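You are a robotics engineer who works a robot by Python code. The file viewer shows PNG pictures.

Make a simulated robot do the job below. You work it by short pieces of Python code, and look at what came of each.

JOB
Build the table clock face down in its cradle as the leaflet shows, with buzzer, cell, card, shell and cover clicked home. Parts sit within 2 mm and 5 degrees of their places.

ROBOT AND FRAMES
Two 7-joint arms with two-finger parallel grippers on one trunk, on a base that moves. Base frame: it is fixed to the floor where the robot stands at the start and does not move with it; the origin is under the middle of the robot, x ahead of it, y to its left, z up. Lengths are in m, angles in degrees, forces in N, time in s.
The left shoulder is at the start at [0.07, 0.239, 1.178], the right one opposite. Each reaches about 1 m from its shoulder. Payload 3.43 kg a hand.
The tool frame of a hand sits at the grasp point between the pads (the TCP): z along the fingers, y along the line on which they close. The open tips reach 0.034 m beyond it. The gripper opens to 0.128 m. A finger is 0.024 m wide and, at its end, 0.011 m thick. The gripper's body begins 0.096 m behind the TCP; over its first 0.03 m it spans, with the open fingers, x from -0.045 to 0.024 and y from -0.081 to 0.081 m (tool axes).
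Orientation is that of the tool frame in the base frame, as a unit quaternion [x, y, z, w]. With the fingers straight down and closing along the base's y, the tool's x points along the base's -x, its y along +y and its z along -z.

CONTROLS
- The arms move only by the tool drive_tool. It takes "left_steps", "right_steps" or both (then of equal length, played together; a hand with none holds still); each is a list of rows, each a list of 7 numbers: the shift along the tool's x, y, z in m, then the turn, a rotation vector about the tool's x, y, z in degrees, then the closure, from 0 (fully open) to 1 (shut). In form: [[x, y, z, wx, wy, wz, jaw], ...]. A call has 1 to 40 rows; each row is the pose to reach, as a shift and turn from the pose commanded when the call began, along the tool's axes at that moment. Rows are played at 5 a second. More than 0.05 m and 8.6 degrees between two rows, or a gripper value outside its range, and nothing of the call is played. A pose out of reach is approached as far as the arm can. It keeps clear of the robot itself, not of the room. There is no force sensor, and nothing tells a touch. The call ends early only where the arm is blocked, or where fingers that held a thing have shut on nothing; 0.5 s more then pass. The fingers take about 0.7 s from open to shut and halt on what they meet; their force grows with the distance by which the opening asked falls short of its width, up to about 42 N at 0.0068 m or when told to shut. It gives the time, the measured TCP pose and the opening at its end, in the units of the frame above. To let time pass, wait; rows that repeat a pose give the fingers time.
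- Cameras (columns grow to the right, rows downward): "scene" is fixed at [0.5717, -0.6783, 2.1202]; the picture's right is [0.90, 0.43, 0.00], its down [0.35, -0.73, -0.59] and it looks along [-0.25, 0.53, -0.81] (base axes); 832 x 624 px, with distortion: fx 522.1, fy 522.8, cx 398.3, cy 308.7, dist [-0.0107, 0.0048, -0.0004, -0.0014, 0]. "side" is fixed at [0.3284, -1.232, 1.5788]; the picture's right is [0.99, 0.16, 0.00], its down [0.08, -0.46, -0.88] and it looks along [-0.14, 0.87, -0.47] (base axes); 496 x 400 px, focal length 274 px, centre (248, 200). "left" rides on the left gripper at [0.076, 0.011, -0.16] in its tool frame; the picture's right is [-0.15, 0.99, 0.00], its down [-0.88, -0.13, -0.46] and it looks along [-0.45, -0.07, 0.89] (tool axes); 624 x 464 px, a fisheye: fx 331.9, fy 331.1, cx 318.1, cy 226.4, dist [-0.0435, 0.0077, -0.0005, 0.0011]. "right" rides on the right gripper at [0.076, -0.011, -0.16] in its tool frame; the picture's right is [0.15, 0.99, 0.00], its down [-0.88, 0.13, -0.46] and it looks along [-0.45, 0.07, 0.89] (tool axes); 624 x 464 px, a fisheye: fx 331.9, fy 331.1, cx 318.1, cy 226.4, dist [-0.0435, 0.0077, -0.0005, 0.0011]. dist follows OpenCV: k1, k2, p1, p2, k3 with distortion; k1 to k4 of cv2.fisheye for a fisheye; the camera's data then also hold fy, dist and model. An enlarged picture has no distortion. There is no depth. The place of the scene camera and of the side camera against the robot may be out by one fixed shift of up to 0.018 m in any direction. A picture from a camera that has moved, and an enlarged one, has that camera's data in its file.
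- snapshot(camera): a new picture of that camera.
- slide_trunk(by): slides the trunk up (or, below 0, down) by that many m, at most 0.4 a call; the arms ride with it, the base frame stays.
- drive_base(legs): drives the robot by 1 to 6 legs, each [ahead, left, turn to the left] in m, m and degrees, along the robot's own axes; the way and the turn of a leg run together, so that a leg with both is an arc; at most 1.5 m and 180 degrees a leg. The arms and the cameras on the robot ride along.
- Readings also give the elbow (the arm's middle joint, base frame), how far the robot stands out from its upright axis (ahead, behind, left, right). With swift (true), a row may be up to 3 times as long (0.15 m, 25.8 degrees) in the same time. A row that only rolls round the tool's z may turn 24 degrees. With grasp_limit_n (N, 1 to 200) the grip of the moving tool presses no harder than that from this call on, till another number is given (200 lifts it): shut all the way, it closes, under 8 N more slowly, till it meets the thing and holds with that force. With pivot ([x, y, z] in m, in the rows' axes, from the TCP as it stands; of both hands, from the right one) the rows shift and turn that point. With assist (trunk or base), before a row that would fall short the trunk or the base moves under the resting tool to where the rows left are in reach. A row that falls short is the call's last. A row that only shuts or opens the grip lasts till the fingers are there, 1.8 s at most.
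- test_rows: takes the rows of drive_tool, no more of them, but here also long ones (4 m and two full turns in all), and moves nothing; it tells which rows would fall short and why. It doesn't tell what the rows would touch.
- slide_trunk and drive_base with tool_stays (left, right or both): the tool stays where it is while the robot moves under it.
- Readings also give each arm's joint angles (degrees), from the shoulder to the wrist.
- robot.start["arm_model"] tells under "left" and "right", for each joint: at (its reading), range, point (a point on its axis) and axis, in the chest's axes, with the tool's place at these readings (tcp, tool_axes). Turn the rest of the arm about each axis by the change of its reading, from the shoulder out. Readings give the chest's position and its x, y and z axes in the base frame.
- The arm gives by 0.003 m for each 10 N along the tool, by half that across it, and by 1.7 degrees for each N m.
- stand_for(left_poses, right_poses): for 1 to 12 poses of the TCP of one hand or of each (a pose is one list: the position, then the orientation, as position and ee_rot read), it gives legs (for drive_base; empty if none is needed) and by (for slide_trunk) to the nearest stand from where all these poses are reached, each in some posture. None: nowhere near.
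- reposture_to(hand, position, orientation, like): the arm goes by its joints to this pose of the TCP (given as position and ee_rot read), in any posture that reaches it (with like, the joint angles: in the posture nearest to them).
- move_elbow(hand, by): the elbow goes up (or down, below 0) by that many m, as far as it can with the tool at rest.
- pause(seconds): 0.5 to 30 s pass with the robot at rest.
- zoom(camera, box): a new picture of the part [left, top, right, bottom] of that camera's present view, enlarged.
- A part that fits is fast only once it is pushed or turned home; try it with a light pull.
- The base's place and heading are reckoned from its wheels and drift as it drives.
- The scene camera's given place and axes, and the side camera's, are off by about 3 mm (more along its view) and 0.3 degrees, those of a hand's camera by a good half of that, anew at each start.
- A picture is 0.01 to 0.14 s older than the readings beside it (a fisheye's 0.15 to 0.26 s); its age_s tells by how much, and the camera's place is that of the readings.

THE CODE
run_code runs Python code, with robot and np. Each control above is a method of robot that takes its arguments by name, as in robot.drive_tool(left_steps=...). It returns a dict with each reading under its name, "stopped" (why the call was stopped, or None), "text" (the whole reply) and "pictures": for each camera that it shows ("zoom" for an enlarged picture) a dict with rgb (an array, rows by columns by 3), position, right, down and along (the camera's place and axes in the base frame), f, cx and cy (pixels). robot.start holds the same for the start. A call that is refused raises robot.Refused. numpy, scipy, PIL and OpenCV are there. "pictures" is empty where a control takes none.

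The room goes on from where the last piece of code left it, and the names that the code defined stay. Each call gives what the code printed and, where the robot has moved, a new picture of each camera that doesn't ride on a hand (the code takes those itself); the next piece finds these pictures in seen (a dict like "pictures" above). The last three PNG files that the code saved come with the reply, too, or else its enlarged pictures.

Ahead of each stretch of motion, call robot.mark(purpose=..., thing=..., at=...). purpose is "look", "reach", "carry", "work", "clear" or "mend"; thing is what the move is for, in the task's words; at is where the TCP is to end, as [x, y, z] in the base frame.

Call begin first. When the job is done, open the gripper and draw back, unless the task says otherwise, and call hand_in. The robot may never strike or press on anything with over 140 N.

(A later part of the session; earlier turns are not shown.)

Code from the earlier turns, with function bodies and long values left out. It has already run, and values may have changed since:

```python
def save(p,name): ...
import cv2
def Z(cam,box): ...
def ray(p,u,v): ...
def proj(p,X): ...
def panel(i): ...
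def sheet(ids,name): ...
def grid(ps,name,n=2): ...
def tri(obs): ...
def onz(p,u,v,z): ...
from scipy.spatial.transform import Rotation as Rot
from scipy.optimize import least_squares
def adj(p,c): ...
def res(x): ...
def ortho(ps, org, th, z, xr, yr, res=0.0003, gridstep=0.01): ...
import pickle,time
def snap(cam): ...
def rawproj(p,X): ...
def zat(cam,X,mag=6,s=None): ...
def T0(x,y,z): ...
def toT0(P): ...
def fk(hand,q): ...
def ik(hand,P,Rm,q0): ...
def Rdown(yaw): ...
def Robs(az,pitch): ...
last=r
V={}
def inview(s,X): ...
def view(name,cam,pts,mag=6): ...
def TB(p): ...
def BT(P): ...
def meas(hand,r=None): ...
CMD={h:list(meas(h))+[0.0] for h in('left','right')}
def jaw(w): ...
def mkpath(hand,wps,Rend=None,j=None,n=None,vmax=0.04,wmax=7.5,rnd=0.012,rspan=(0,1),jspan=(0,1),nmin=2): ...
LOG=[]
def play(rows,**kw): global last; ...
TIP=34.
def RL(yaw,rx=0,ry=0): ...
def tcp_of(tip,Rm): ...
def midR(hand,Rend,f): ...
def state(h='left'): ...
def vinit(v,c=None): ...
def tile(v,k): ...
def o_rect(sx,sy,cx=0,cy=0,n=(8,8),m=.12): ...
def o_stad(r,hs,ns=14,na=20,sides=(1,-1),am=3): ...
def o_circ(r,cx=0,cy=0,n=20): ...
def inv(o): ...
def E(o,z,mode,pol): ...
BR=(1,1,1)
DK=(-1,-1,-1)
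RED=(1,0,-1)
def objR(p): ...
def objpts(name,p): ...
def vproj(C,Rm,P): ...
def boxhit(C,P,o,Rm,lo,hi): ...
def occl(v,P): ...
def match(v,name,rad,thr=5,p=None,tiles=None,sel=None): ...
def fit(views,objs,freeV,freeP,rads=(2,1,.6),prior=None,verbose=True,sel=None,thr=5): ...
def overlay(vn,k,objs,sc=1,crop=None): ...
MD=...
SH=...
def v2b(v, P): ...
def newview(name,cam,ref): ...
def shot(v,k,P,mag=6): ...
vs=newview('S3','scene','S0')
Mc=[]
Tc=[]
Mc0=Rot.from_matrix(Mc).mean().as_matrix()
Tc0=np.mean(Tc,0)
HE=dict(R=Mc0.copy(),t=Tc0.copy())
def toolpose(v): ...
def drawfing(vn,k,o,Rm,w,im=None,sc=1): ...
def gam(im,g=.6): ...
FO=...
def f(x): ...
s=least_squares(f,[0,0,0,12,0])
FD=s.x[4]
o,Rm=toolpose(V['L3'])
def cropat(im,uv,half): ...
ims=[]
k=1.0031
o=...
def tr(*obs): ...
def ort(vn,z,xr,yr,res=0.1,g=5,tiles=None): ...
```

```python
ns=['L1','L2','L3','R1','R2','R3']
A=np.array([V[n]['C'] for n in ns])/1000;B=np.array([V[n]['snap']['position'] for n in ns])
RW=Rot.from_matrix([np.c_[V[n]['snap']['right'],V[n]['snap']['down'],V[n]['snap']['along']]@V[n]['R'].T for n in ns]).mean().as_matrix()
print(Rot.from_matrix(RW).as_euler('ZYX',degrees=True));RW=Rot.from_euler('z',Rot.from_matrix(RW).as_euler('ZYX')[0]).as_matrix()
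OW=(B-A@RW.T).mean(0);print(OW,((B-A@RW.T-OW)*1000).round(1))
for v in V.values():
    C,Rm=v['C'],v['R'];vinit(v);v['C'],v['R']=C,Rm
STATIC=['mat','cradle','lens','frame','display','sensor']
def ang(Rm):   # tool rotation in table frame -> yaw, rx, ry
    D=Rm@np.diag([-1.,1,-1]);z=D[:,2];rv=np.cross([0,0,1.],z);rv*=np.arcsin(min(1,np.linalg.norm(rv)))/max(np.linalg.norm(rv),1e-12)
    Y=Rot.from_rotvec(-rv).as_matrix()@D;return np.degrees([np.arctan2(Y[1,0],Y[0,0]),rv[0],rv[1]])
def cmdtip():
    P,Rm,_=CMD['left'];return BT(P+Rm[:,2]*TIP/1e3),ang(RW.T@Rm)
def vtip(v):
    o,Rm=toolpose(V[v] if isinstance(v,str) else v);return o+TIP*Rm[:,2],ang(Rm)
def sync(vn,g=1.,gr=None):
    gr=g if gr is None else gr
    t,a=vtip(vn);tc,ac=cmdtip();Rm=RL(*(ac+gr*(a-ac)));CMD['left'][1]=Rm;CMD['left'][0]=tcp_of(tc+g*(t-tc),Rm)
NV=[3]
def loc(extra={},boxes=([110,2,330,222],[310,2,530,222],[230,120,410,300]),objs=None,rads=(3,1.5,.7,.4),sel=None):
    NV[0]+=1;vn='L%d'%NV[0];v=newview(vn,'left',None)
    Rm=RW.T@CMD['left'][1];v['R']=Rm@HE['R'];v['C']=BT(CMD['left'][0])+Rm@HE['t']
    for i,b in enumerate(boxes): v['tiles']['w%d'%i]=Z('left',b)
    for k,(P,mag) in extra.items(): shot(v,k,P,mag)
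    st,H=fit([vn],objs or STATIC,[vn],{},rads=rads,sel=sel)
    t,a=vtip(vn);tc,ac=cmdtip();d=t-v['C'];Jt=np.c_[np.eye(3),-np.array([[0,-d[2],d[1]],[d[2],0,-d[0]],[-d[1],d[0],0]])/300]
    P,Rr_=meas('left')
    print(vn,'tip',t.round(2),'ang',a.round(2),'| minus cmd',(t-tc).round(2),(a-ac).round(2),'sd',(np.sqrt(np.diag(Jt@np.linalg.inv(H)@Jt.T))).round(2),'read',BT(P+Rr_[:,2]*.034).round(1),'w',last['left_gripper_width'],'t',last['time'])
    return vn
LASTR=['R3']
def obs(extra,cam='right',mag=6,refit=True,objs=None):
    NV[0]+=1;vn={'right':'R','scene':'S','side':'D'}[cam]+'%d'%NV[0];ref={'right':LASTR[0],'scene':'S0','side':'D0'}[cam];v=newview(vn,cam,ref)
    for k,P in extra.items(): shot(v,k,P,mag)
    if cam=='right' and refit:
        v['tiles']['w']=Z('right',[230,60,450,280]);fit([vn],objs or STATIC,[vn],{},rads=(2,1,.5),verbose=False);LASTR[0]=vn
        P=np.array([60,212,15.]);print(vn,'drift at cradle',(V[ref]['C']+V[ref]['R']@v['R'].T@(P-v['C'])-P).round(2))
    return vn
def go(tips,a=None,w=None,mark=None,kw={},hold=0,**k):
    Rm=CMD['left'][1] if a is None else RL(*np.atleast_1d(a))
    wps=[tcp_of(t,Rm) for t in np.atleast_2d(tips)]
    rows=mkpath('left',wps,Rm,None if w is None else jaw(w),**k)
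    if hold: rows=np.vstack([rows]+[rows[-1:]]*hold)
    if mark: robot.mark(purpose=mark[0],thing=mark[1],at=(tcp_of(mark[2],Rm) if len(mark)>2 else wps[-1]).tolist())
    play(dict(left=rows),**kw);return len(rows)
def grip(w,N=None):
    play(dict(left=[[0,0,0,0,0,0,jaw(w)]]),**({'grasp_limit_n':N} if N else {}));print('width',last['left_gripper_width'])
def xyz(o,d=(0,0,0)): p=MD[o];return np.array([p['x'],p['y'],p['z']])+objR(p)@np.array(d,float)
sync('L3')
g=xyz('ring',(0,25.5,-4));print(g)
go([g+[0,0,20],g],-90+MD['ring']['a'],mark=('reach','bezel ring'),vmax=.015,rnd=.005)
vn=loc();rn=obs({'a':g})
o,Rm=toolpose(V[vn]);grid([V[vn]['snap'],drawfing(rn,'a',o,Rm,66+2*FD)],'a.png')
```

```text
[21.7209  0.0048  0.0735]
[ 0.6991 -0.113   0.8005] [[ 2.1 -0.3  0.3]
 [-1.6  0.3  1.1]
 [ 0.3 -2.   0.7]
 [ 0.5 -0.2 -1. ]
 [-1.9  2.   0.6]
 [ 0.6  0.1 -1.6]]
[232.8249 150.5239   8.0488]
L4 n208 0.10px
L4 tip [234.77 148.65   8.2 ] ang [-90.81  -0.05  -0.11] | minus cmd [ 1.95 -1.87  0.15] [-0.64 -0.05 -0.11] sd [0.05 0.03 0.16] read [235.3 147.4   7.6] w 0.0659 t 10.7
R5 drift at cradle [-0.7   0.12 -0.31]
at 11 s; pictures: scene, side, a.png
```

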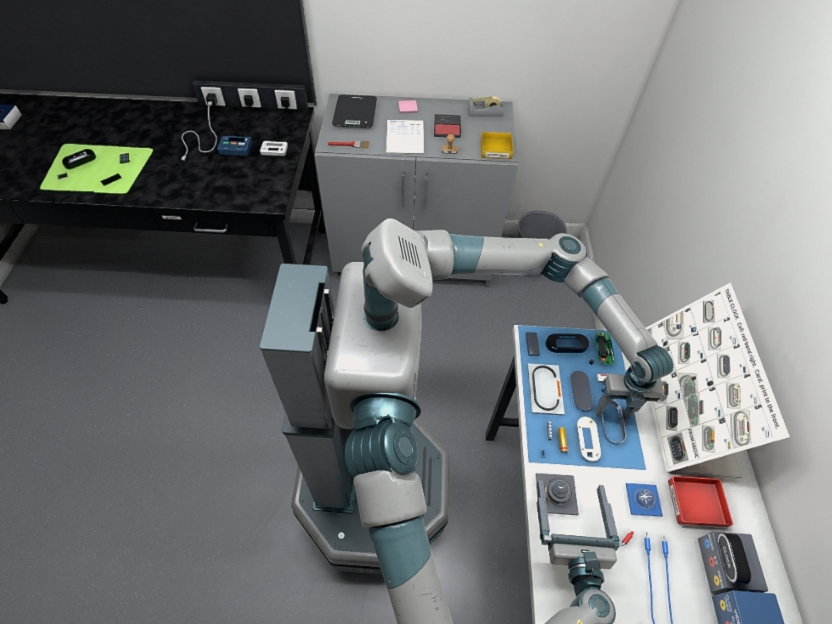

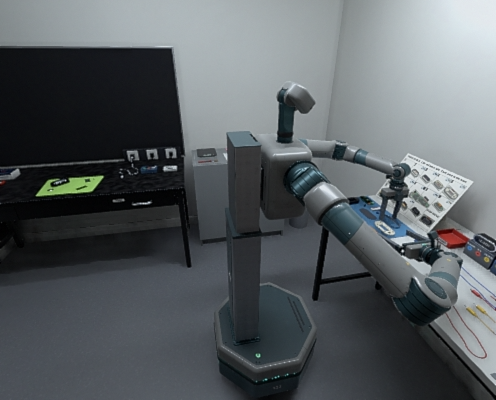

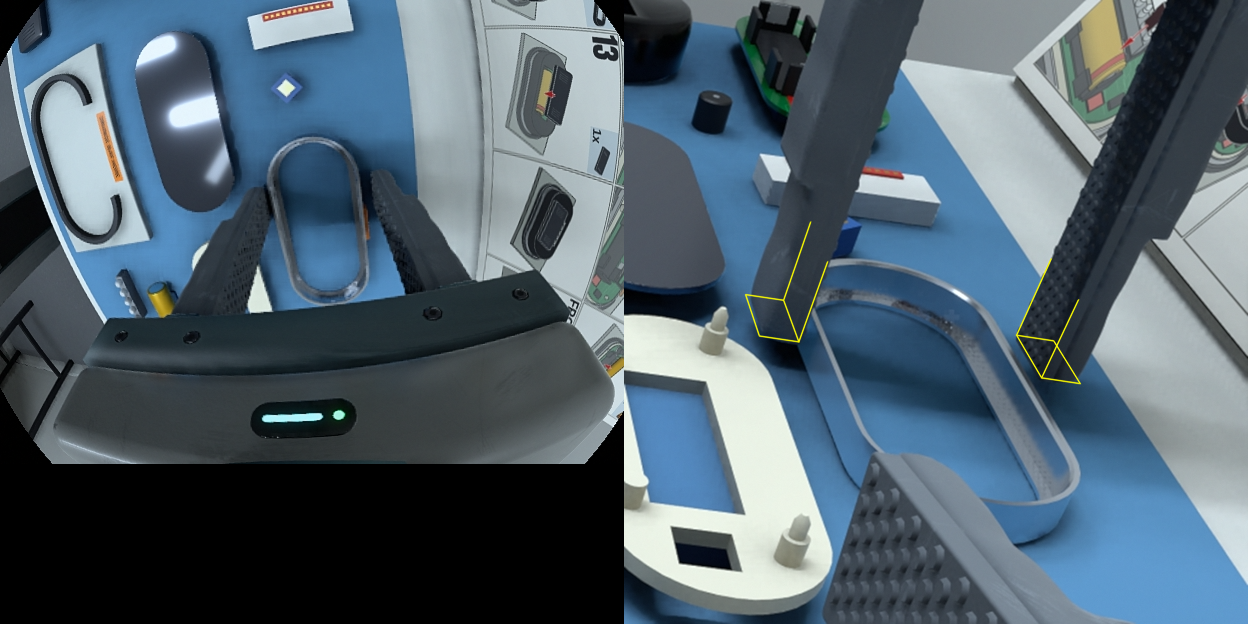

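```python
print([l[0]['left_joint angles'] for l in LOG])
sync(vn);go(g,-90+MD['ring']['a'],n=1)
vn=loc();print(last['left_joint angles'])
```

```text
[[87.2, 29.9, -83.7, 95.8, 87.8, -95.1, 16.0], [83.8, 14.0, -88.1, 79.6, 83.7, -89.2, -25.2], [80.2, 16.5, -89.2, 79.3, 80.8, -86.2, -27.6]]
L6 n206 0.10px
L6 tip [234.8  148.58   6.88] ang [-90.68  -0.02  -0.13] | minus cmd [ 1.98 -1.95 -1.17] [-0.51 -0.02 -0.13] sd [0.05 0.03 0.15] read [232.3 148.6   8.5] w 0.0659 t 11.1
[80.2, 16.6, -89.2, 79.6, 80.8, -86.2, -27.0]
at 11 s; pictures: scene, side, 192_zoom.png, 193_zoom.png, 194_zoom.png
```

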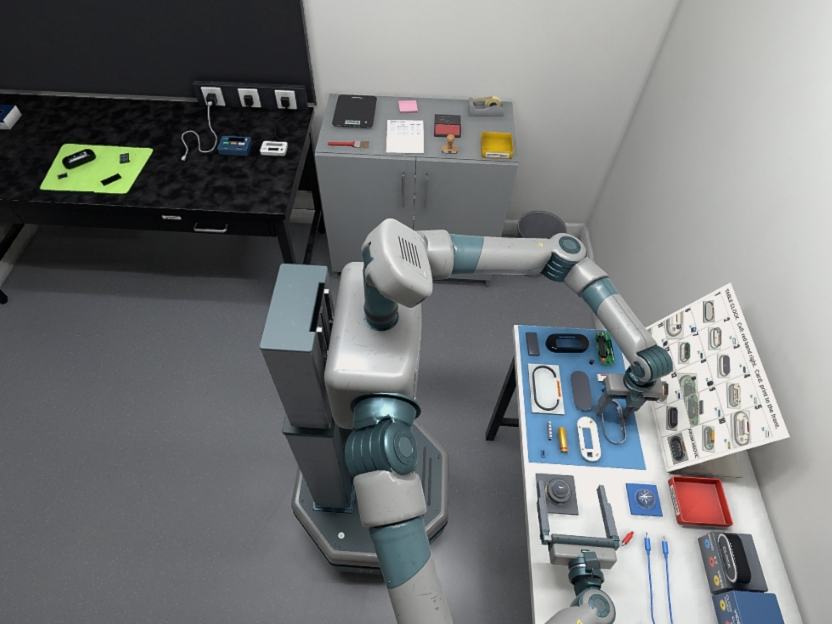

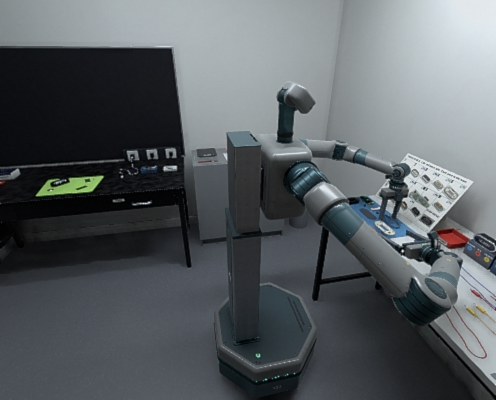

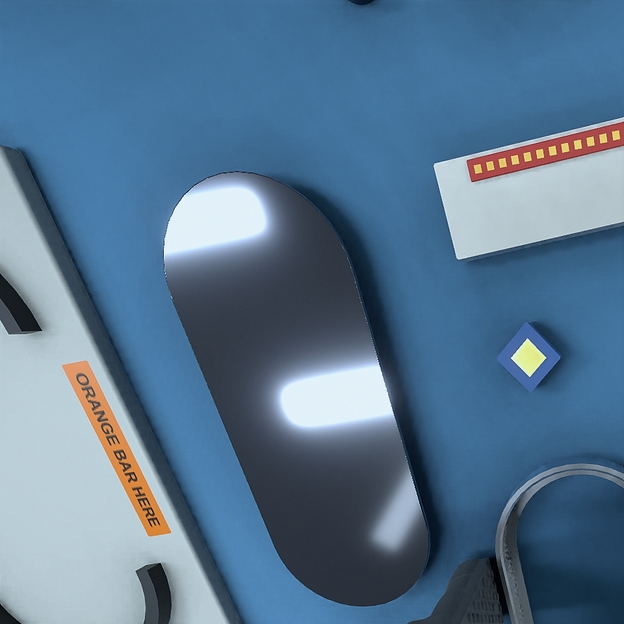

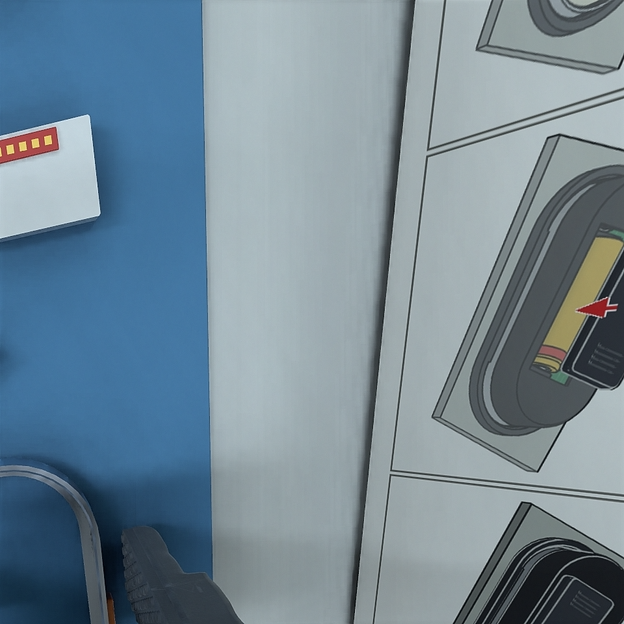

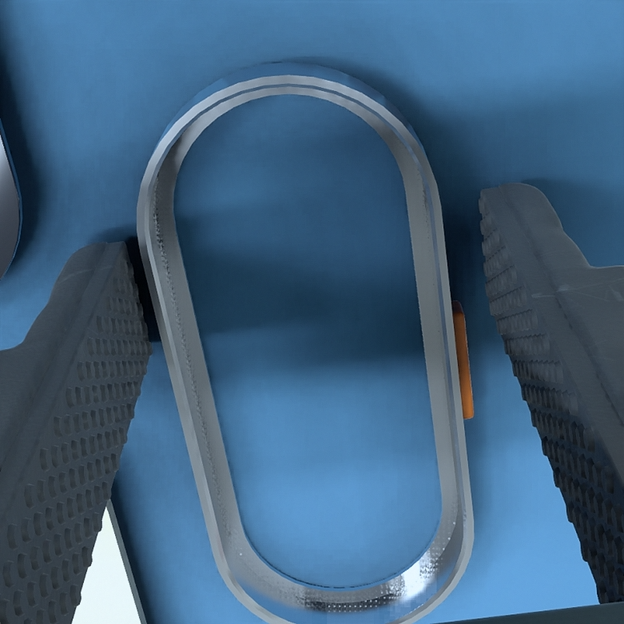

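```python
time.sleep(1)
vn=loc();print(V[vn]['snap']['age_s'],BT(V[vn]['snap']['position']),V[vn]['C'],BT(V['L6']['snap']['position']),BT(V['L4']['snap']['position']))
rn=obs({'a':g})
o,Rm=toolpose(V[vn]);grid([drawfing(rn,'a',o,Rm,66+2*FD,sc=2)[400:900]],'a.png',1)
```

```text
L7 n205 0.10px
L7 tip [234.8  148.58   6.87] ang [-90.68  -0.01  -0.13] | minus cmd [ 1.98 -1.95 -1.18] [-0.52 -0.01 -0.13] sd [0.05 0.03 0.15] read [232.3 148.6   8.5] w 0.0659 t 11.1
0.201 [243.5129 225.3383 199.6564] [245.7053 225.4566 199.4354] [243.5129 225.3383 199.6564] [245.8346 224.9516 201.1564]
R8 drift at cradle [0.01 0.02 0.08]
at 11 s; pictures: a.png
```

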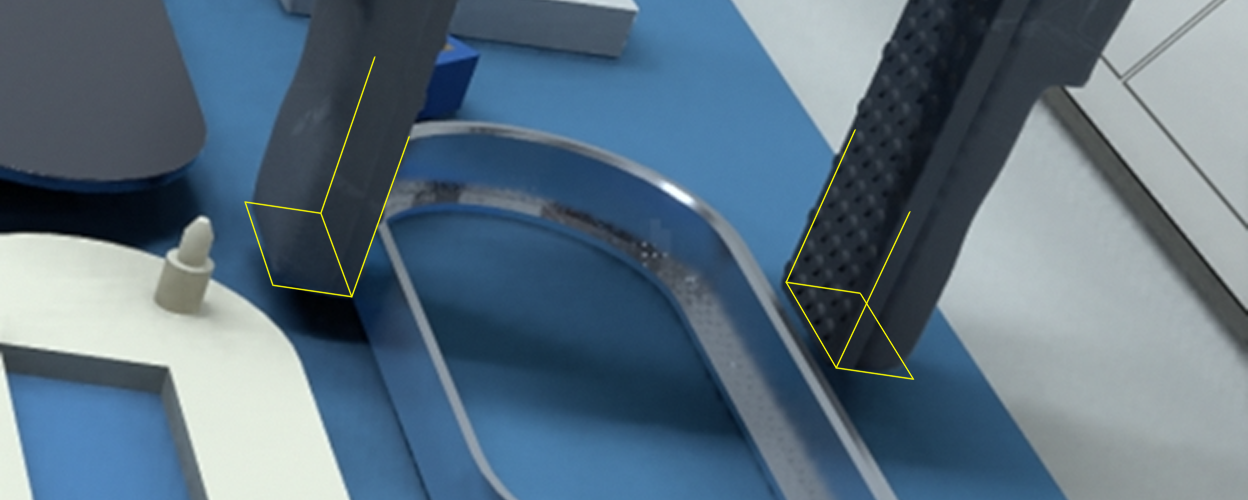

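```python
def H4(P,Rm): M=np.eye(4);M[:3,:3]=Rm;M[:3,3]=P;return M
def visH(vn): o,Rm=toolpose(V[vn]);return H4(TB(o),RW@Rm)
def desc(M): return np.r_[BT(M[:3,3]+M[:3,2]*.034),ang(RW.T@M[:3,:3])].round(2)
CT=[H4(*LOG[0][1]['left'][:2]),H4(*LOG[1][1]['left'][:2])]
CT.append(CT[-1]@np.linalg.inv(visH('L3'))@H4(*LOG[2][1]['left'][:2]));CT.append(CT[-1]@np.linalg.inv(visH('L4'))@H4(*LOG[3][1]['left'][:2]))
def camH(vn):
    s=V[vn]['snap'];Rm=np.c_[s['right'],s['down'],s['along']]@Mc0.T;return H4(s['position']-Rm@np.array([76.2,11.3,-160])/1000,Rm)
def chestH(r): return H4(r['chest position'],np.array(r['chest axes']).T)
def fkH(r): p,Rm,_=fk('left',r['left_joint angles']);return chestH(r)@H4(p,Rm)
for M,l,vn in zip(CT,LOG,['L2','L3','L4','L6']):
    print(vn,'cmd',desc(M),l[0]['chest position'],l[0]['chest axes'][0],l[0]['chest axes'][1]);print('   read-cmd',desc(H4(*meas('left',l[0])))-desc(M));print('   cam -cmd',desc(camH(vn))-desc(M));print('   fk  -cmd',desc(fkH(l[0]))-desc(M));print('   vis -cmd',desc(visH(vn))-desc(M))
for l in LOG: print(l[0]['right_position'],l[0]['right_ee_rot'],l[0]['right_joint angles'],l[0]['right_elbow'],l[0]['left_elbow'])
print(last['text'])
```

```text
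L2 cmd [195.16 235.08 116.76 -49.72   0.07   0.09] [0.2608, -0.1784, 1.1782] [0.9283, 0.3718, -0.0041] [-0.3718, 0.9283, 0.0008]
   read-cmd [-0.98  0.53  1.2   0.12 -0.14 -0.18]
   cam -cmd [-1.65  1.36  1.   -0.02  0.07 -0.04]
   fk  -cmd [-5.31  0.38  4.97  0.17  0.1  -0.35]
   vis -cmd [ 0.9   0.07  1.53 -0.21 -0.01 -0.1 ]
L3 cmd [231.13 120.69  50.76 -90.55  -0.    -0.  ] [0.2619, -0.1787, 1.178] [0.9283, 0.3719, -0.0041] [-0.3719, 0.9283, 0.0017]
   read-cmd [-0.38  0.42  2.9  -0.14  0.22 -0.13]
   cam -cmd [-1.78  1.28  1.19 -0.08  0.08 -0.04]
   fk  -cmd [-4.83  0.17  4.87 -0.08  0.16 -0.32]
   vis -cmd [-1.26  2.3   2.08  0.22  0.05  0.33]
L4 cmd [234.45 148.17   5.96 -90.39  -0.05  -0.33] [0.2618, -0.1785, 1.178] [0.9283, 0.3719, -0.0041] [-0.3719, 0.9283, 0.0015]
   read-cmd [ 0.85 -0.78  1.6  -0.3   0.27  0.2 ]
   cam -cmd [-0.43  0.91  1.11 -0.16  0.11  0.27]
   fk  -cmd [-3.29 -0.14  4.18 -0.14  0.21 -0.01]
   vis -cmd [ 0.32  0.48  2.24 -0.42  0.    0.22]
L6 cmd [232.49 150.03   5.8  -89.75   0.    -0.22] [0.2617, -0.1784, 1.178] [0.9283, 0.3719, -0.004] [-0.3719, 0.9283, 0.0014]
   read-cmd [-0.14 -1.45  2.66 -0.37  0.06  0.13]
   cam -cmd [-0.34 -0.48 -0.3  -0.32  0.12  0.21]
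   fk  -cmd [-2.48 -1.98  4.61 -0.38  0.12 -0.13]
   vis -cmd [ 2.31 -1.45  1.08 -0.93 -0.02  0.09]
[0.781, -0.1979, 0.9997] [0.237, 0.859, 0.254, -0.375] [64.6, 62.6, -62.3, 111.3, -50.4, 74.2, -85.5] [0.7422, -0.639, 1.0981] [0.5259, 0.387, 1.1621]
[0.8058, -0.1933, 0.9008] [0.439, 0.641, 0.356, -0.519] [40.8, 65.2, -61.3, 104.0, -28.8, 52.0, -96.0] [0.6873, -0.6706, 1.0307] [0.5956, 0.2932, 1.1364]
[0.8059, -0.1934, 0.901] [0.439, 0.641, 0.356, -0.519] [40.8, 65.3, -61.2, 104.0, -28.7, 52.0, -96.0] [0.6873, -0.6706, 1.0307] [0.5816, 0.3085, 1.1061]
[0.8058, -0.1933, 0.901] [0.439, 0.641, 0.356, -0.519] [40.8, 65.3, -61.2, 104.0, -28.7, 52.0, -96.0] [0.6873, -0.6706, 1.0307] [0.5832, 0.3068, 1.1073]
time: 11.1
left_position: [0.8599, 0.111, 0.843]
left_ee_rot: [0.562, 0.827, 0.001, 0.0]
left_gripper_width: 0.0659
left_joint angles: [80.2, 16.6, -89.2, 79.6, 80.8, -86.2, -27.0]
left_elbow: [0.5832, 0.3068, 1.1073]
right_position: [0.8058, -0.1933, 0.901]
right_ee_rot: [0.439, 0.641, 0.356, -0.519]
right_gripper_width: 0.1279
right_joint angles: [40.8, 65.3, -61.2, 104.0, -28.7, 52.0, -96.0]
right_elbow: [0.6873, -0.6706, 1.0307]
left joints allow a turn about the tool's z of: [140.0, -200.0]
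trunk travel left (down, up): [-0.659, 0.281]
robot x, y, heading: [0.2582, -0.1768, 21.6]
stands out: [0.734, 0.299, 0.4, 0.699]
chest position: [0.2617, -0.1784, 1.178]
chest axes: [[0.9283, 0.3719, -0.004], [-0.3719, 0.9283, 0.0014], [0.0043, 0.0002, 1.0]]
at 11 s; pictures: none, as the robot has not moved
```

```python
def wait(s=0.5):
    global last
    last=robot.pause(seconds=s)
wait(0.6)
vn=loc({'tipn':(g+[-35,0,8],8),'tipf':(g+[35,0,8],8)});rn=obs({'n':g+[-35,0,5],'f':g+[35,0,5]},mag=9);sn=obs({'a':g},'scene',mag=9)
print(last['left_joint angles'])
o,Rm=toolpose(V[vn]);ims=[]
for a,k,b,xx in((rn,'n',-1,0),(rn,'f',1,0),(sn,'a',1,0),(sn,'a',-1,0),(vn,'tipn',-1,12),(vn,'tipf',1,12)):
    ims.append(cropat(gam(drawfing(a,k,o,Rm,65.9+2*FD,sc=4)),proj(tile(a,k),o+Rm@[xx,b*36,32])*4,230))
grid(ims,'a.png',3)
```

```text
L9 n210 0.10px
L9 tip [233.7  149.54   6.82] ang [-90.32   0.02  -0.06] | minus cmd [ 0.88 -0.98 -1.23] [-0.15  0.02 -0.06] sd [0.05 0.03 0.15] read [232.1 148.7   8.5] w 0.0659 t 11.7
R10 drift at cradle [-0.02  0.1  -0.09]
[80.2, 16.7, -89.2, 79.6, 80.8, -86.3, -27.0]
at 12 s; pictures: scene, side, a.png
```

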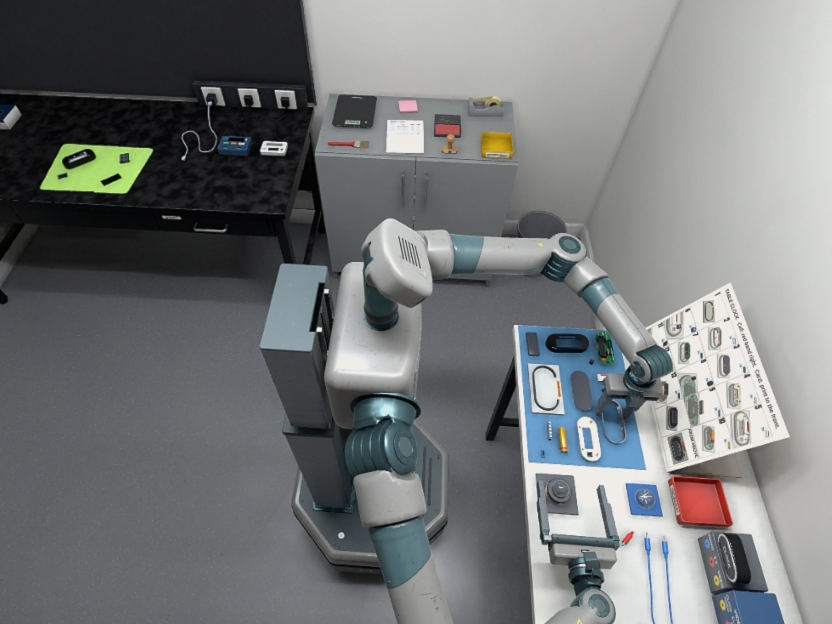

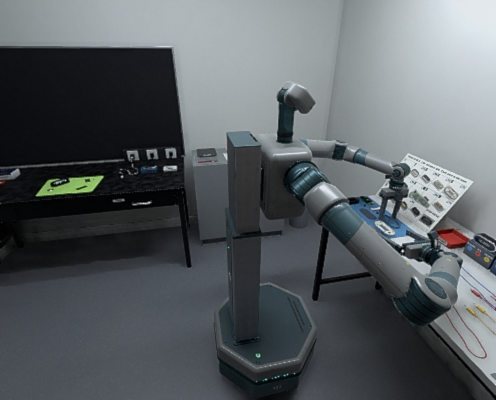

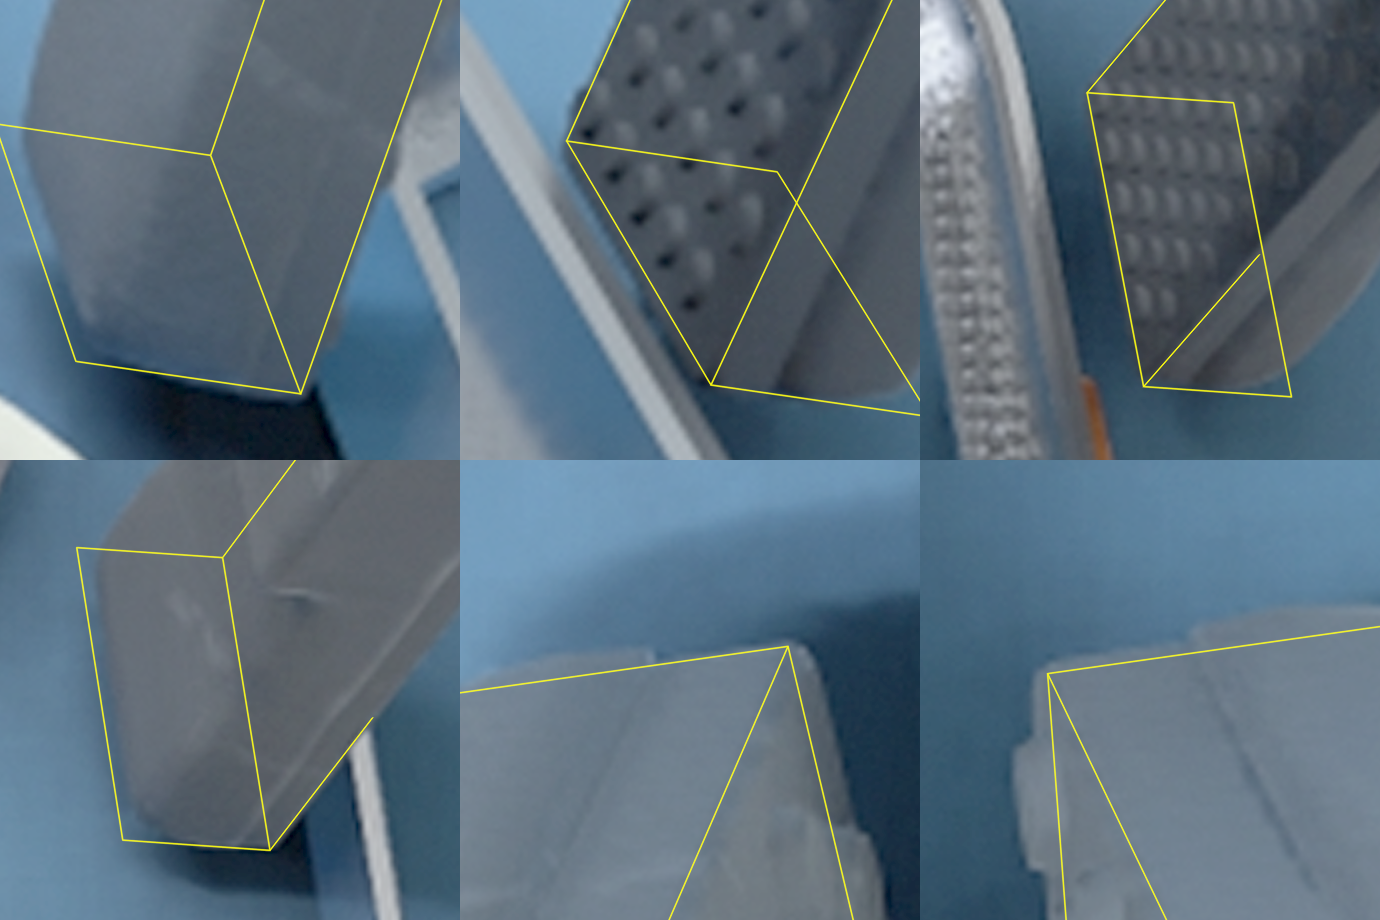

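```python
def rel(d,da=(0,0,0),w=None):
    P0,R0,j0=CMD['left'];t,a=cmdtip();Rm=RL(*(a+da));P=tcp_of(t+d,Rm)
    return np.r_[R0.T@(P-P0),np.degrees(Rot.from_matrix(R0.T@Rm).as_rotvec()),j0 if w is None else jaw(w)]
sync(vn,.5);CMD['left'][0][2]-=0.0009
r1=rel([-.8,1.0,1.7],(0.15,0,0))
r2=r1.copy();r2[6]=1
play(dict(left=[r1,r2]),grasp_limit_n=18);print(last['left_gripper_width'])
vn=loc();rn=obs({'a':xyz('ring')});sn=obs({'a':xyz('ring')},'scene')
fit([vn,rn,sn],['ring'],[],{'ring':'x y z a rx ry'},rads=(1.2,.7,.4))
grid([overlay(vn,'w2',['ring']),overlay(rn,'a',['ring'])],'a.png')
```

```text
0.0552
L12 n208 0.12px
L12 tip [231.69 150.36   8.49] ang [-89.9   -0.11  -0.16] | minus cmd [-0.77 -0.67  0.26] [ 0.2  -0.11 -0.13] sd [0.06 0.03 0.17] read [231.1 149.5   9.3] w 0.0552 t 12.8
R13 drift at cradle [ 0.15 -0.05 -0.11]
L12 n52 0.09px | R13 n43 0.18px | S14 n51 1.37px
ring x=232.09(0.03) y=125.09(0.04) z=12.35(0.06) a=0.60(0.07) rx=0.06(0.08) ry=0.46(0.14)
at 13 s; pictures: scene, side, a.png
```

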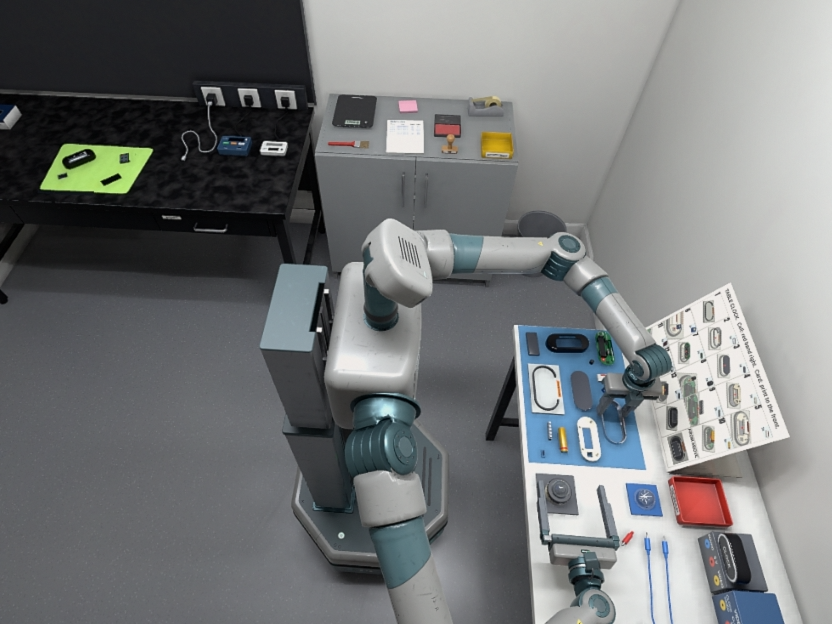

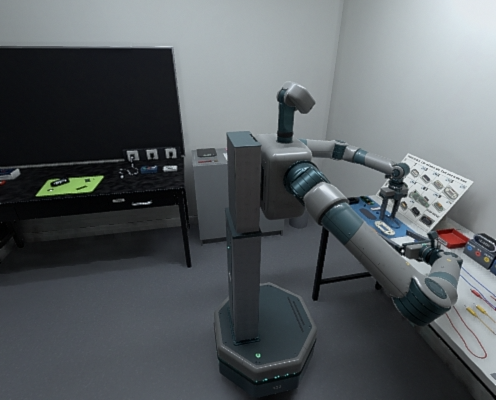

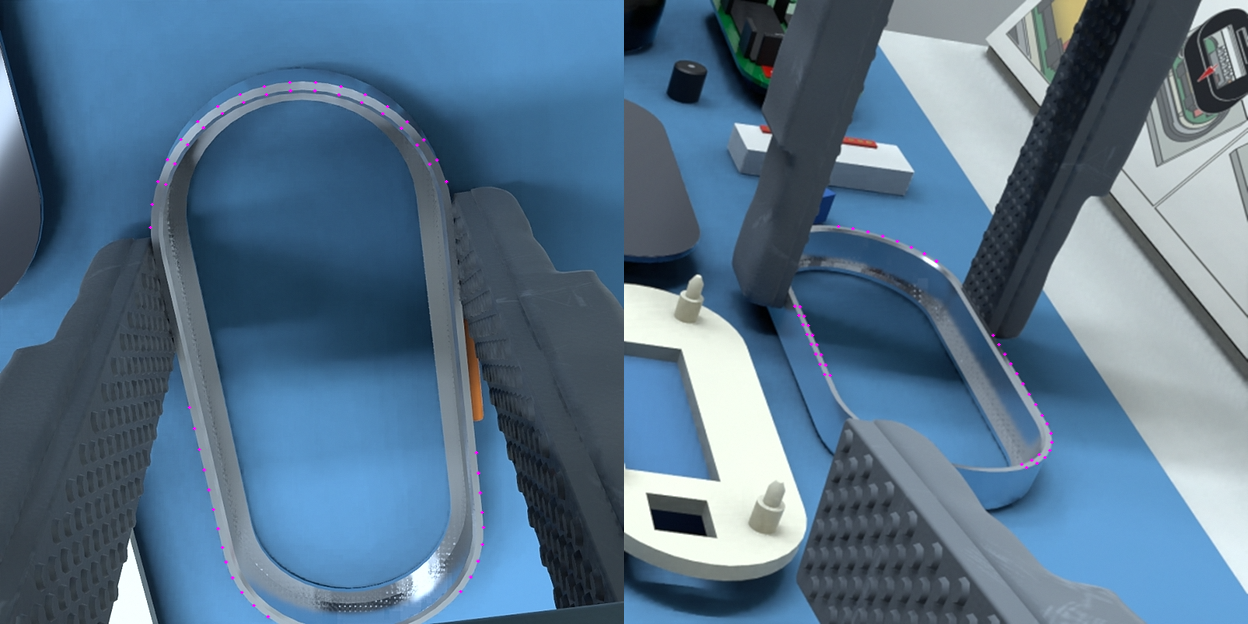

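```python
HELD={}
def attach(o,vn):
    t,Rm=toolpose(V[vn]);t=t+TIP*Rm[:,2];HELD[o]=(Rm.T@(xyz(o)-t),Rm.T@objR(MD[o]))
    print('in hand',(Rdown(-90)@HELD[o][0]).round(2),np.degrees(Rot.from_matrix(Rdown(-90)@HELD[o][1]).as_rotvec()).round(2))
def setpose(o,P,Ro):
    a=ang(Ro@np.diag([-1.,1,-1]));MD[o].update(x=P[0],y=P[1],z=P[2],a=a[0],rx=a[1],ry=a[2])
def follow(o,vn):
    t,Rm=toolpose(V[vn]);setpose(o,t+TIP*Rm[:,2]+Rm@HELD[o][0],Rm@HELD[o][1])
def tipfor(o,P,a=0,rx=0,ry=0):
    Rm=objR(dict(a=a,rx=rx,ry=ry))@HELD[o][1].T;return np.asarray(P,float)-Rm@HELD[o][0],ang(Rm)
def carry(t,a,zc,w=None,mark=None,settle=.5,**k):
    t0,_=cmdtip();k.setdefault('rspan',(.1,.85));k.setdefault('jspan',(.25,.8));k.setdefault('rnd',.012);k.setdefault('vmax',.035)
    n=go([[t0[0],t0[1],max(zc,t0[2]+.1)],[t[0],t[1],max(zc,t[2]+.1)],t],a,w,mark,**k)
    if settle: wait(settle)
MD['ring'].update(rx=0,ry=0,z=12.1,a=.3);attach('ring',vn)
CC=xyz('cradle');print(CC)
t,a=tipfor('ring',CC+[0,0,12+7+3]);print(t,a)
carry(t,a,55,mark=('carry','bezel ring',t-[0,0,10]))
vn=loc();follow('ring',vn);rn=obs({'a':xyz('ring')});sn=obs({'a':xyz('ring')},'scene')
fit([vn,rn,sn],['ring'],[],{'ring':'x y z a rx ry'},rads=(1.2,.7,.4));attach('ring',vn)
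grid([overlay(vn,'w2',['ring','cradle']),overlay(rn,'a',['ring','cradle'])],'a.png')
```

```text
in hand [  0.36 -25.28   3.56] [0.11 0.16 0.2 ]
[ 59.9929 212.1353   8.0251]
[ 59.7321 237.4111  26.4192] [-90.1982  -0.1075  -0.161 ]
L15 n202 0.06px
L15 tip [ 58.8  236.42  26.57] ang [-89.91  -0.13  -0.28] | minus cmd [-0.93 -0.99  0.15] [ 0.29 -0.03 -0.12] sd [0.06 0.04 0.12] read [ 58.8 236.1  26.5] w 0.0552 t 15.9
R16 drift at cradle [-0.14 -0.36  0.16]
L15 n26 0.11px | R16 n45 0.10px | S17 n26 0.31px
ring x=59.16(0.04) y=211.12(0.06) z=30.43(0.06) a=0.53(0.09) rx=0.05(0.06) ry=0.19(0.19)
in hand [  0.34 -25.31   3.8 ] [0.19 0.47 0.44]
at 16 s; pictures: scene, side, a.png
```

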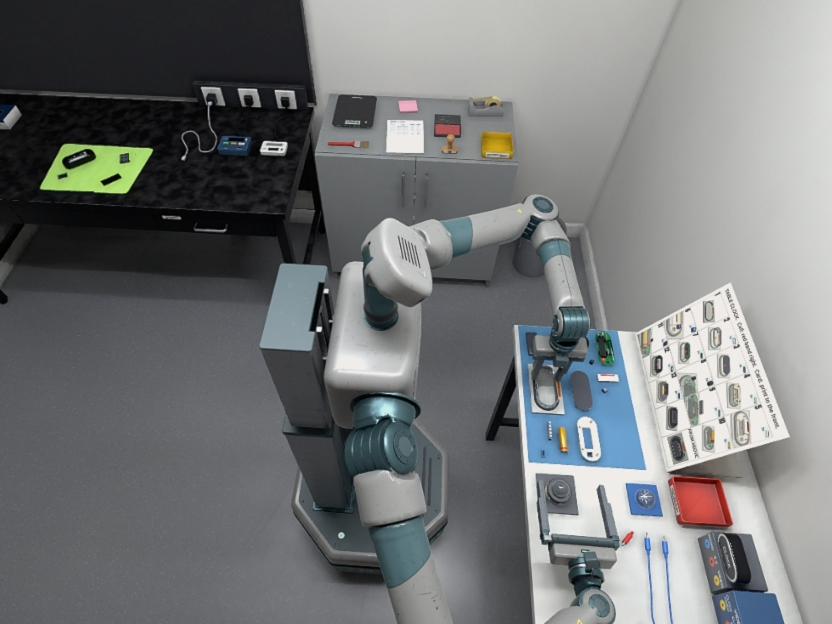

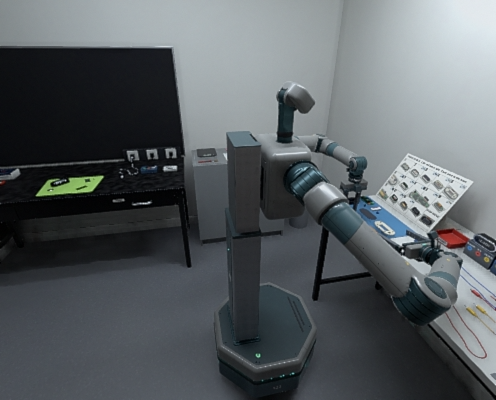

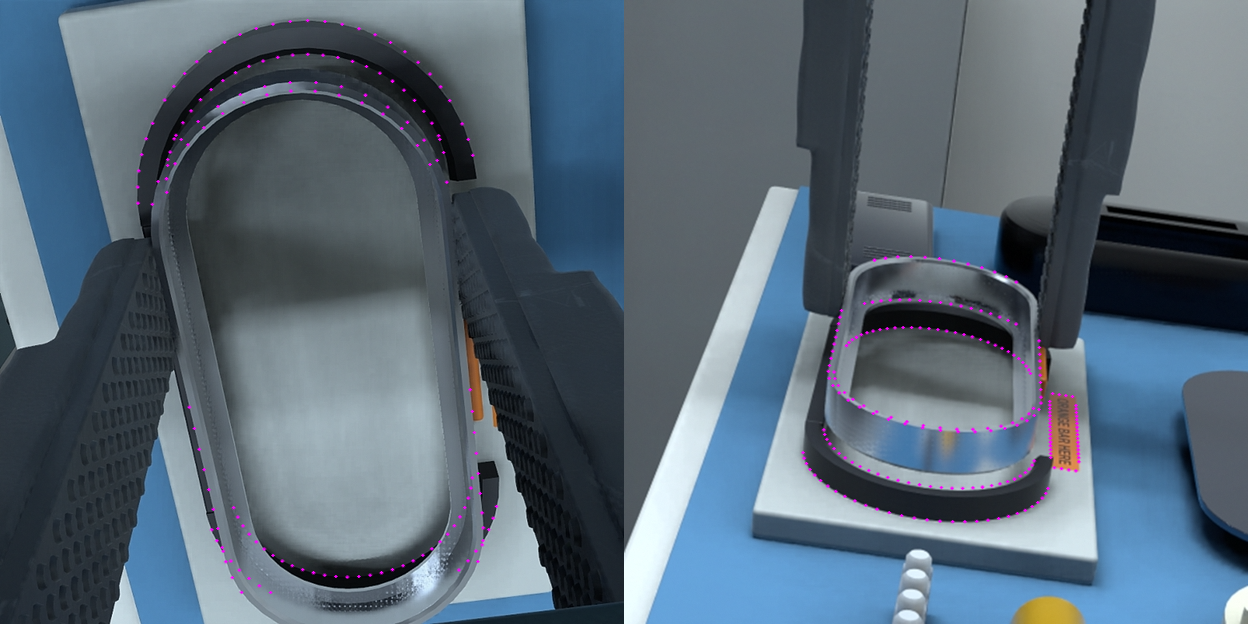

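```python
def nudge(o,vn,P,a=0,g=1.,tilt=0.,n=1,settle=.6,rx=0,ry=0,w=None,kw={}):
    t,aa=tipfor(o,P,a,rx+(1-tilt)*(MD[o].get('rx',0)-rx),ry+(1-tilt)*(MD[o].get('ry',0)-ry));t0,a0=vtip(vn)
    d=(t-t0)*[g,g,1];da=(aa-a0)*g;print('nudge',d.round(2),da.round(2))
    play(dict(left=[rel(d*(i+1)/n,da*(i+1)/n,w) for i in range(n)]),**kw)
    if settle: wait(settle)
def check(o,par='x y z a rx ry',rads=(1.2,.7,.4),held=True,scene=True,extra={},mag=6,**k):
    global vn,rn,sn
    vn=loc(extra)
    if held: follow(o,vn)
    rn=obs({o:xyz(o)},mag=mag);vs=[vn,rn]
    if scene: sn=obs({o:xyz(o)},'scene',mag=mag);vs.append(sn)
    if par: fit(vs,[o],[],{o:par},rads=rads,**k)
    else: print(o,{q:round(MD[o][q],2) for q in 'x y z a rx ry'.split()})
    if held and par: attach(o,vn)
nudge('ring',vn,CC+[0,0,12+7+1])
check('ring','x y z a')
grid([V[rn]['tiles']['ring']['rgb'][200:600]],'a.png',1)
```

```text
nudge [ 1.07  1.01 -2.4 ] [-0.53 -0.    0.  ]
L18 n181 0.17px
L18 tip [ 59.58 236.54  23.16] ang [-90.39   0.36  -0.45] | minus cmd [-1.22 -1.89 -0.85] [ 0.34  0.47 -0.29] sd [0.06 0.05 0.17] read [ 59.7 235.6  24.6] w 0.0552 t 17.1
R19 drift at cradle [-0.04  0.11  0.06]
L18 n32 0.19px | R19 n24 0.16px | S20 n33 0.90px
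ring x=59.75(0.04) y=211.26(0.05) z=27.13(0.08) a=0.05(0.08)
in hand [  0.37 -25.25   4.12] [0.19 0.47 0.44]
at 17 s; pictures: scene, side, a.png
```

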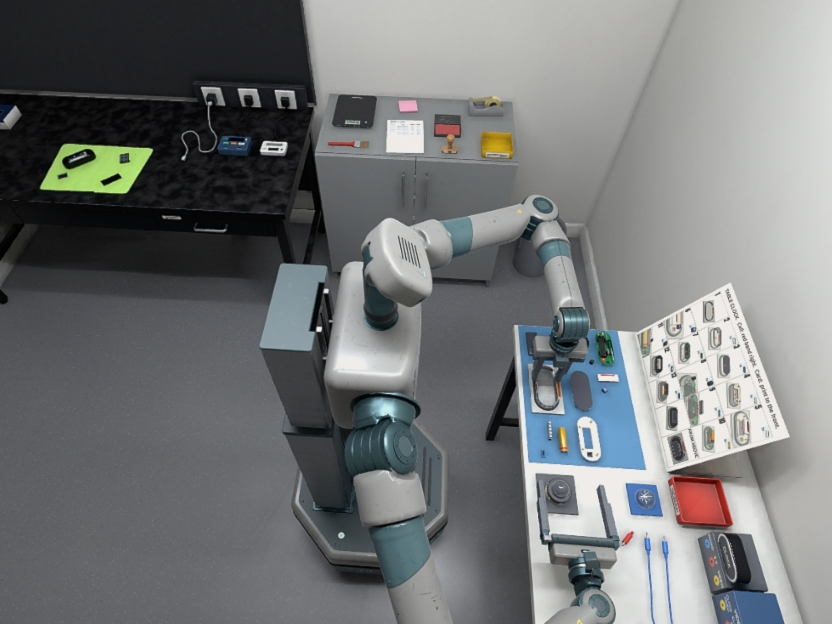

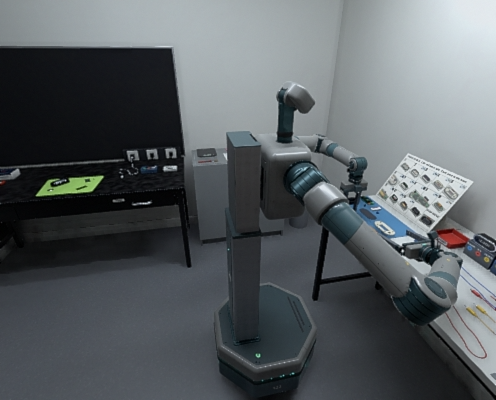

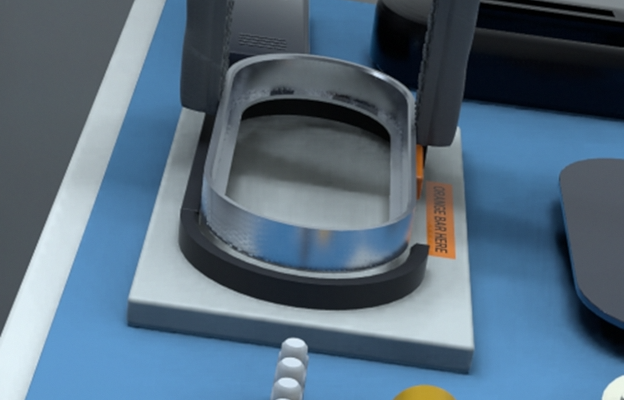

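```python
MD['cradle'].update(psx=87.5,psy=152,pz=-.5)
SH['cradle']=lambda p:[E(o_rect(p['lsx'],p['lsy'],p['lx'],p['ly'],(4,16)),0,'a',RED)]+[E(o_stad(p['ro'],p['hs'],sides=(),na=30,am=8),z,m,DK) for z,m in((p['h'],'w'),(0,'f'))]+[E(o_rect(p['psx'],p['psy'],n=(20,30),m=.04),p['pz'],'w',(1,.5,0))]
MD['board']=dict(x=247.2,y=355.1,z=11,a=1.15,hs=35,r=23,bx=-6,by=46,br=8.1,bri=6.3,bz=4,sx=5.2,sy=-15,ssx=4.4,ssy=14.4,sz=9,px=-9.9,py=-41,ps=10,kx=16.6,ky=0,ksx=11.4,ksy=52,kz=5,h1x=11.3,h1y=46,h2x=14.1,h2y=-44,hr=2.1)
SH['board']=lambda p:[E(o_stad(p['r'],p['hs'],sides=(-1,)),0,'w',(-.5,0,-1)),E(o_circ(p['br'],p['bx'],p['by'],28),p['bz'],'w',(1,0,1)),E(inv(o_circ(p['bri'],p['bx'],p['by'],28)),p['bz'],'w',(1,0,1)),
   E(o_rect(p['ssx'],p['ssy'],p['sx'],p['sy'],(4,10),.15),p['sz'],'a',BR),E(o_rect(p['ps'],p['ps'],p['px'],p['py'],(7,7)),0,'a',(1,-.5,0)),
   E(o_rect(p['ksx'],p['ksy'],p['kx'],p['ky'],(6,16)),p['kz'],'w',(0,-1,0)),E(inv(o_circ(p['hr'],p['h1x'],p['h1y'],12)),0,'a',(0,1,-.7)),E(inv(o_circ(p['hr'],p['h2x'],p['h2y'],12)),0,'a',(0,1,-.7))]
old=['S0','D0','L0','L1','R1','L2','R2','L3','R3']
fit(old,['cradle','board'],[],{'cradle':'psx psy pz','board':list(MD['board'])},rads=(1.2,.8,.5,.4))
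STATIC.append('board')
for a in('L15','L18','R16','R19'):
    fit([a],STATIC,[a],{},rads=(2,1,.6,.4))
    if a[0]=='L':print(vtip(a))
follow('ring','L18');fit([vn,rn,sn],['ring'],[],{'ring':'x y z a'},rads=(1.2,.7,.4));attach('ring',vn)
grid([overlay(vn,k,STATIC) for k in('w0','w1')],'a.png')
```

```text
S0 n296 0.16px | D0 n269 0.25px | L0 n198 0.14px | L1 n285 0.14px | R1 n70 0.08px | L2 n258 0.21px | R2 n255 0.18px | L3 n137 0.14px | R3 n157 0.11px
cradle psx=91.42(0.07) psy=151.48(0.13) pz=-0.53(0.10)
board x=247.44(0.09) y=355.11(0.05) z=10.82(0.07) a=-1.30(0.08) hs=35.00(0.14) r=22.93(0.12) bx=-7.02(0.11) by=46.00(0.07) br=8.07(0.06) bri=6.54(0.06) bz=3.25(0.15) sx=5.28(0.12) sy=-15.02(0.07) ssx=4.01(0.07) ssy=14.37(0.09) sz=7.26(0.14) px=-9.84(0.13) py=-41.04(0.07) ps=10.09(0.06) kx=15.12(4.47) ky=0.30(0.10) ksx=11.81(8.94) ksy=51.26(0.17) kz=4.49(0.19) h1x=10.89(0.10) h1y=45.91(0.08) h2x=13.95(0.15) h2y=-44.07(0.09) hr=2.13(0.03)
L15 n194 0.06px
(array([ 58.721 , 236.4298,  26.4167]), array([-89.9025,  -0.1286,  -0.3644]))
L18 n187 0.07px
(array([ 59.5656, 236.6595,  23.5558]), array([-90.4008,  -0.059 ,  -0.3157]))
R16 n562 0.12px
R19 n570 0.13px
L18 n32 0.12px | R19 n42 0.16px | S20 n33 0.25px
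ring x=59.74(0.04) y=211.40(0.05) z=27.57(0.06) a=0.05(0.07)
in hand [  0.37 -25.27   3.98] [0.19 0.47 0.45]
at 17 s; pictures: a.png
```

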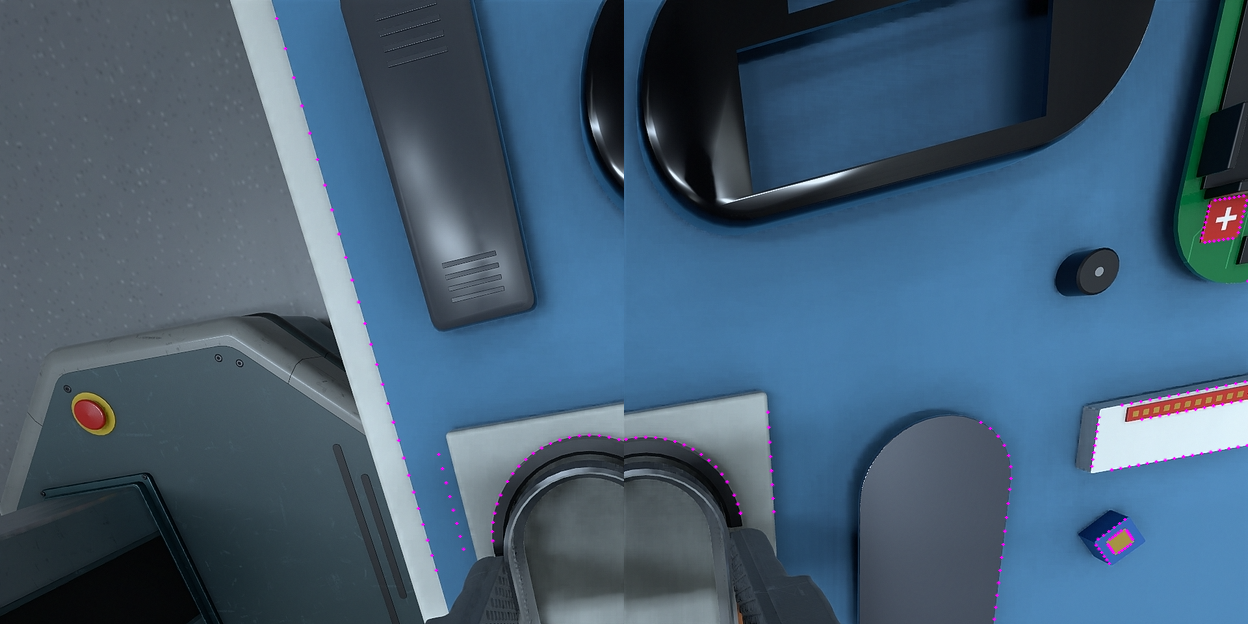

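```python
MD['cradle'].update(psx=87.3,pcx=2.05)
SH['cradle']=lambda p:[E(o_rect(p['lsx'],p['lsy'],p['lx'],p['ly'],(4,16)),0,'a',RED)]+[E(o_stad(p['ro'],p['hs'],sides=(),na=30,am=8),z,m,DK) for z,m in((p['h'],'w'),(0,'f'))]+[E(o_rect(p['psx'],p['psy'],p['pcx'],n=(20,30),m=.04),p['pz'],'w',(1,.5,0))]
fit(old+['L15','L18'],['cradle'],[],{'cradle':'psx psy pz pcx'},rads=(1,.5,.4))
loc.__defaults__=({},([110,2,330,222],[310,2,530,222],[230,110,420,300],[420,60,620,270],[90,170,270,350]),None,(3,1.5,.7,.4),None)
play(dict(left=[rel([.28,.8,0]),rel([.28,.8,-1]),rel([.28,.8,-3]),rel([.28,.8,-5.5]),rel([.28,.8,-7.4])]));wait(.5)
check('ring')
grid([overlay(vn,'w2',['ring']),V[rn]['tiles']['ring']['rgb']],'a.png')
```

```text
S0 n146 0.12px | D0 n139 0.21px | L0 n92 0.10px | L1 n173 0.10px | R1 n70 0.07px | L2 n130 0.25px | R2 n172 0.14px | L3 n168 0.13px | R3 n161 0.09px | L15 n52 0.19px | L18 n53 0.20px
cradle psx=87.61(0.05) psy=151.67(0.10) pz=-0.70(0.07) pcx=1.95(0.02)
L21 n319 0.08px
L21 tip [ 59.93 237.91  16.64] ang [-90.43  -0.04  -0.3 ] | minus cmd [-1.14 -1.32  0.02] [ 0.3   0.08 -0.14] sd [0.04 0.05 0.09] read [ 59.8 237.1  17.9] w 0.0552 t 19.0
R22 drift at cradle [ 0.05 -0.05 -0.02]
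L21 n38 0.11px | R22 n41 0.11px | S23 n42 0.41px
ring x=60.09(0.04) y=212.62(0.05) z=20.55(0.06) a=0.06(0.07) rx=0.08(0.06) ry=0.28(0.20)
in hand [  0.37 -25.29   3.89] [0.12 0.58 0.48]
at 19 s; pictures: scene, side, a.png
```

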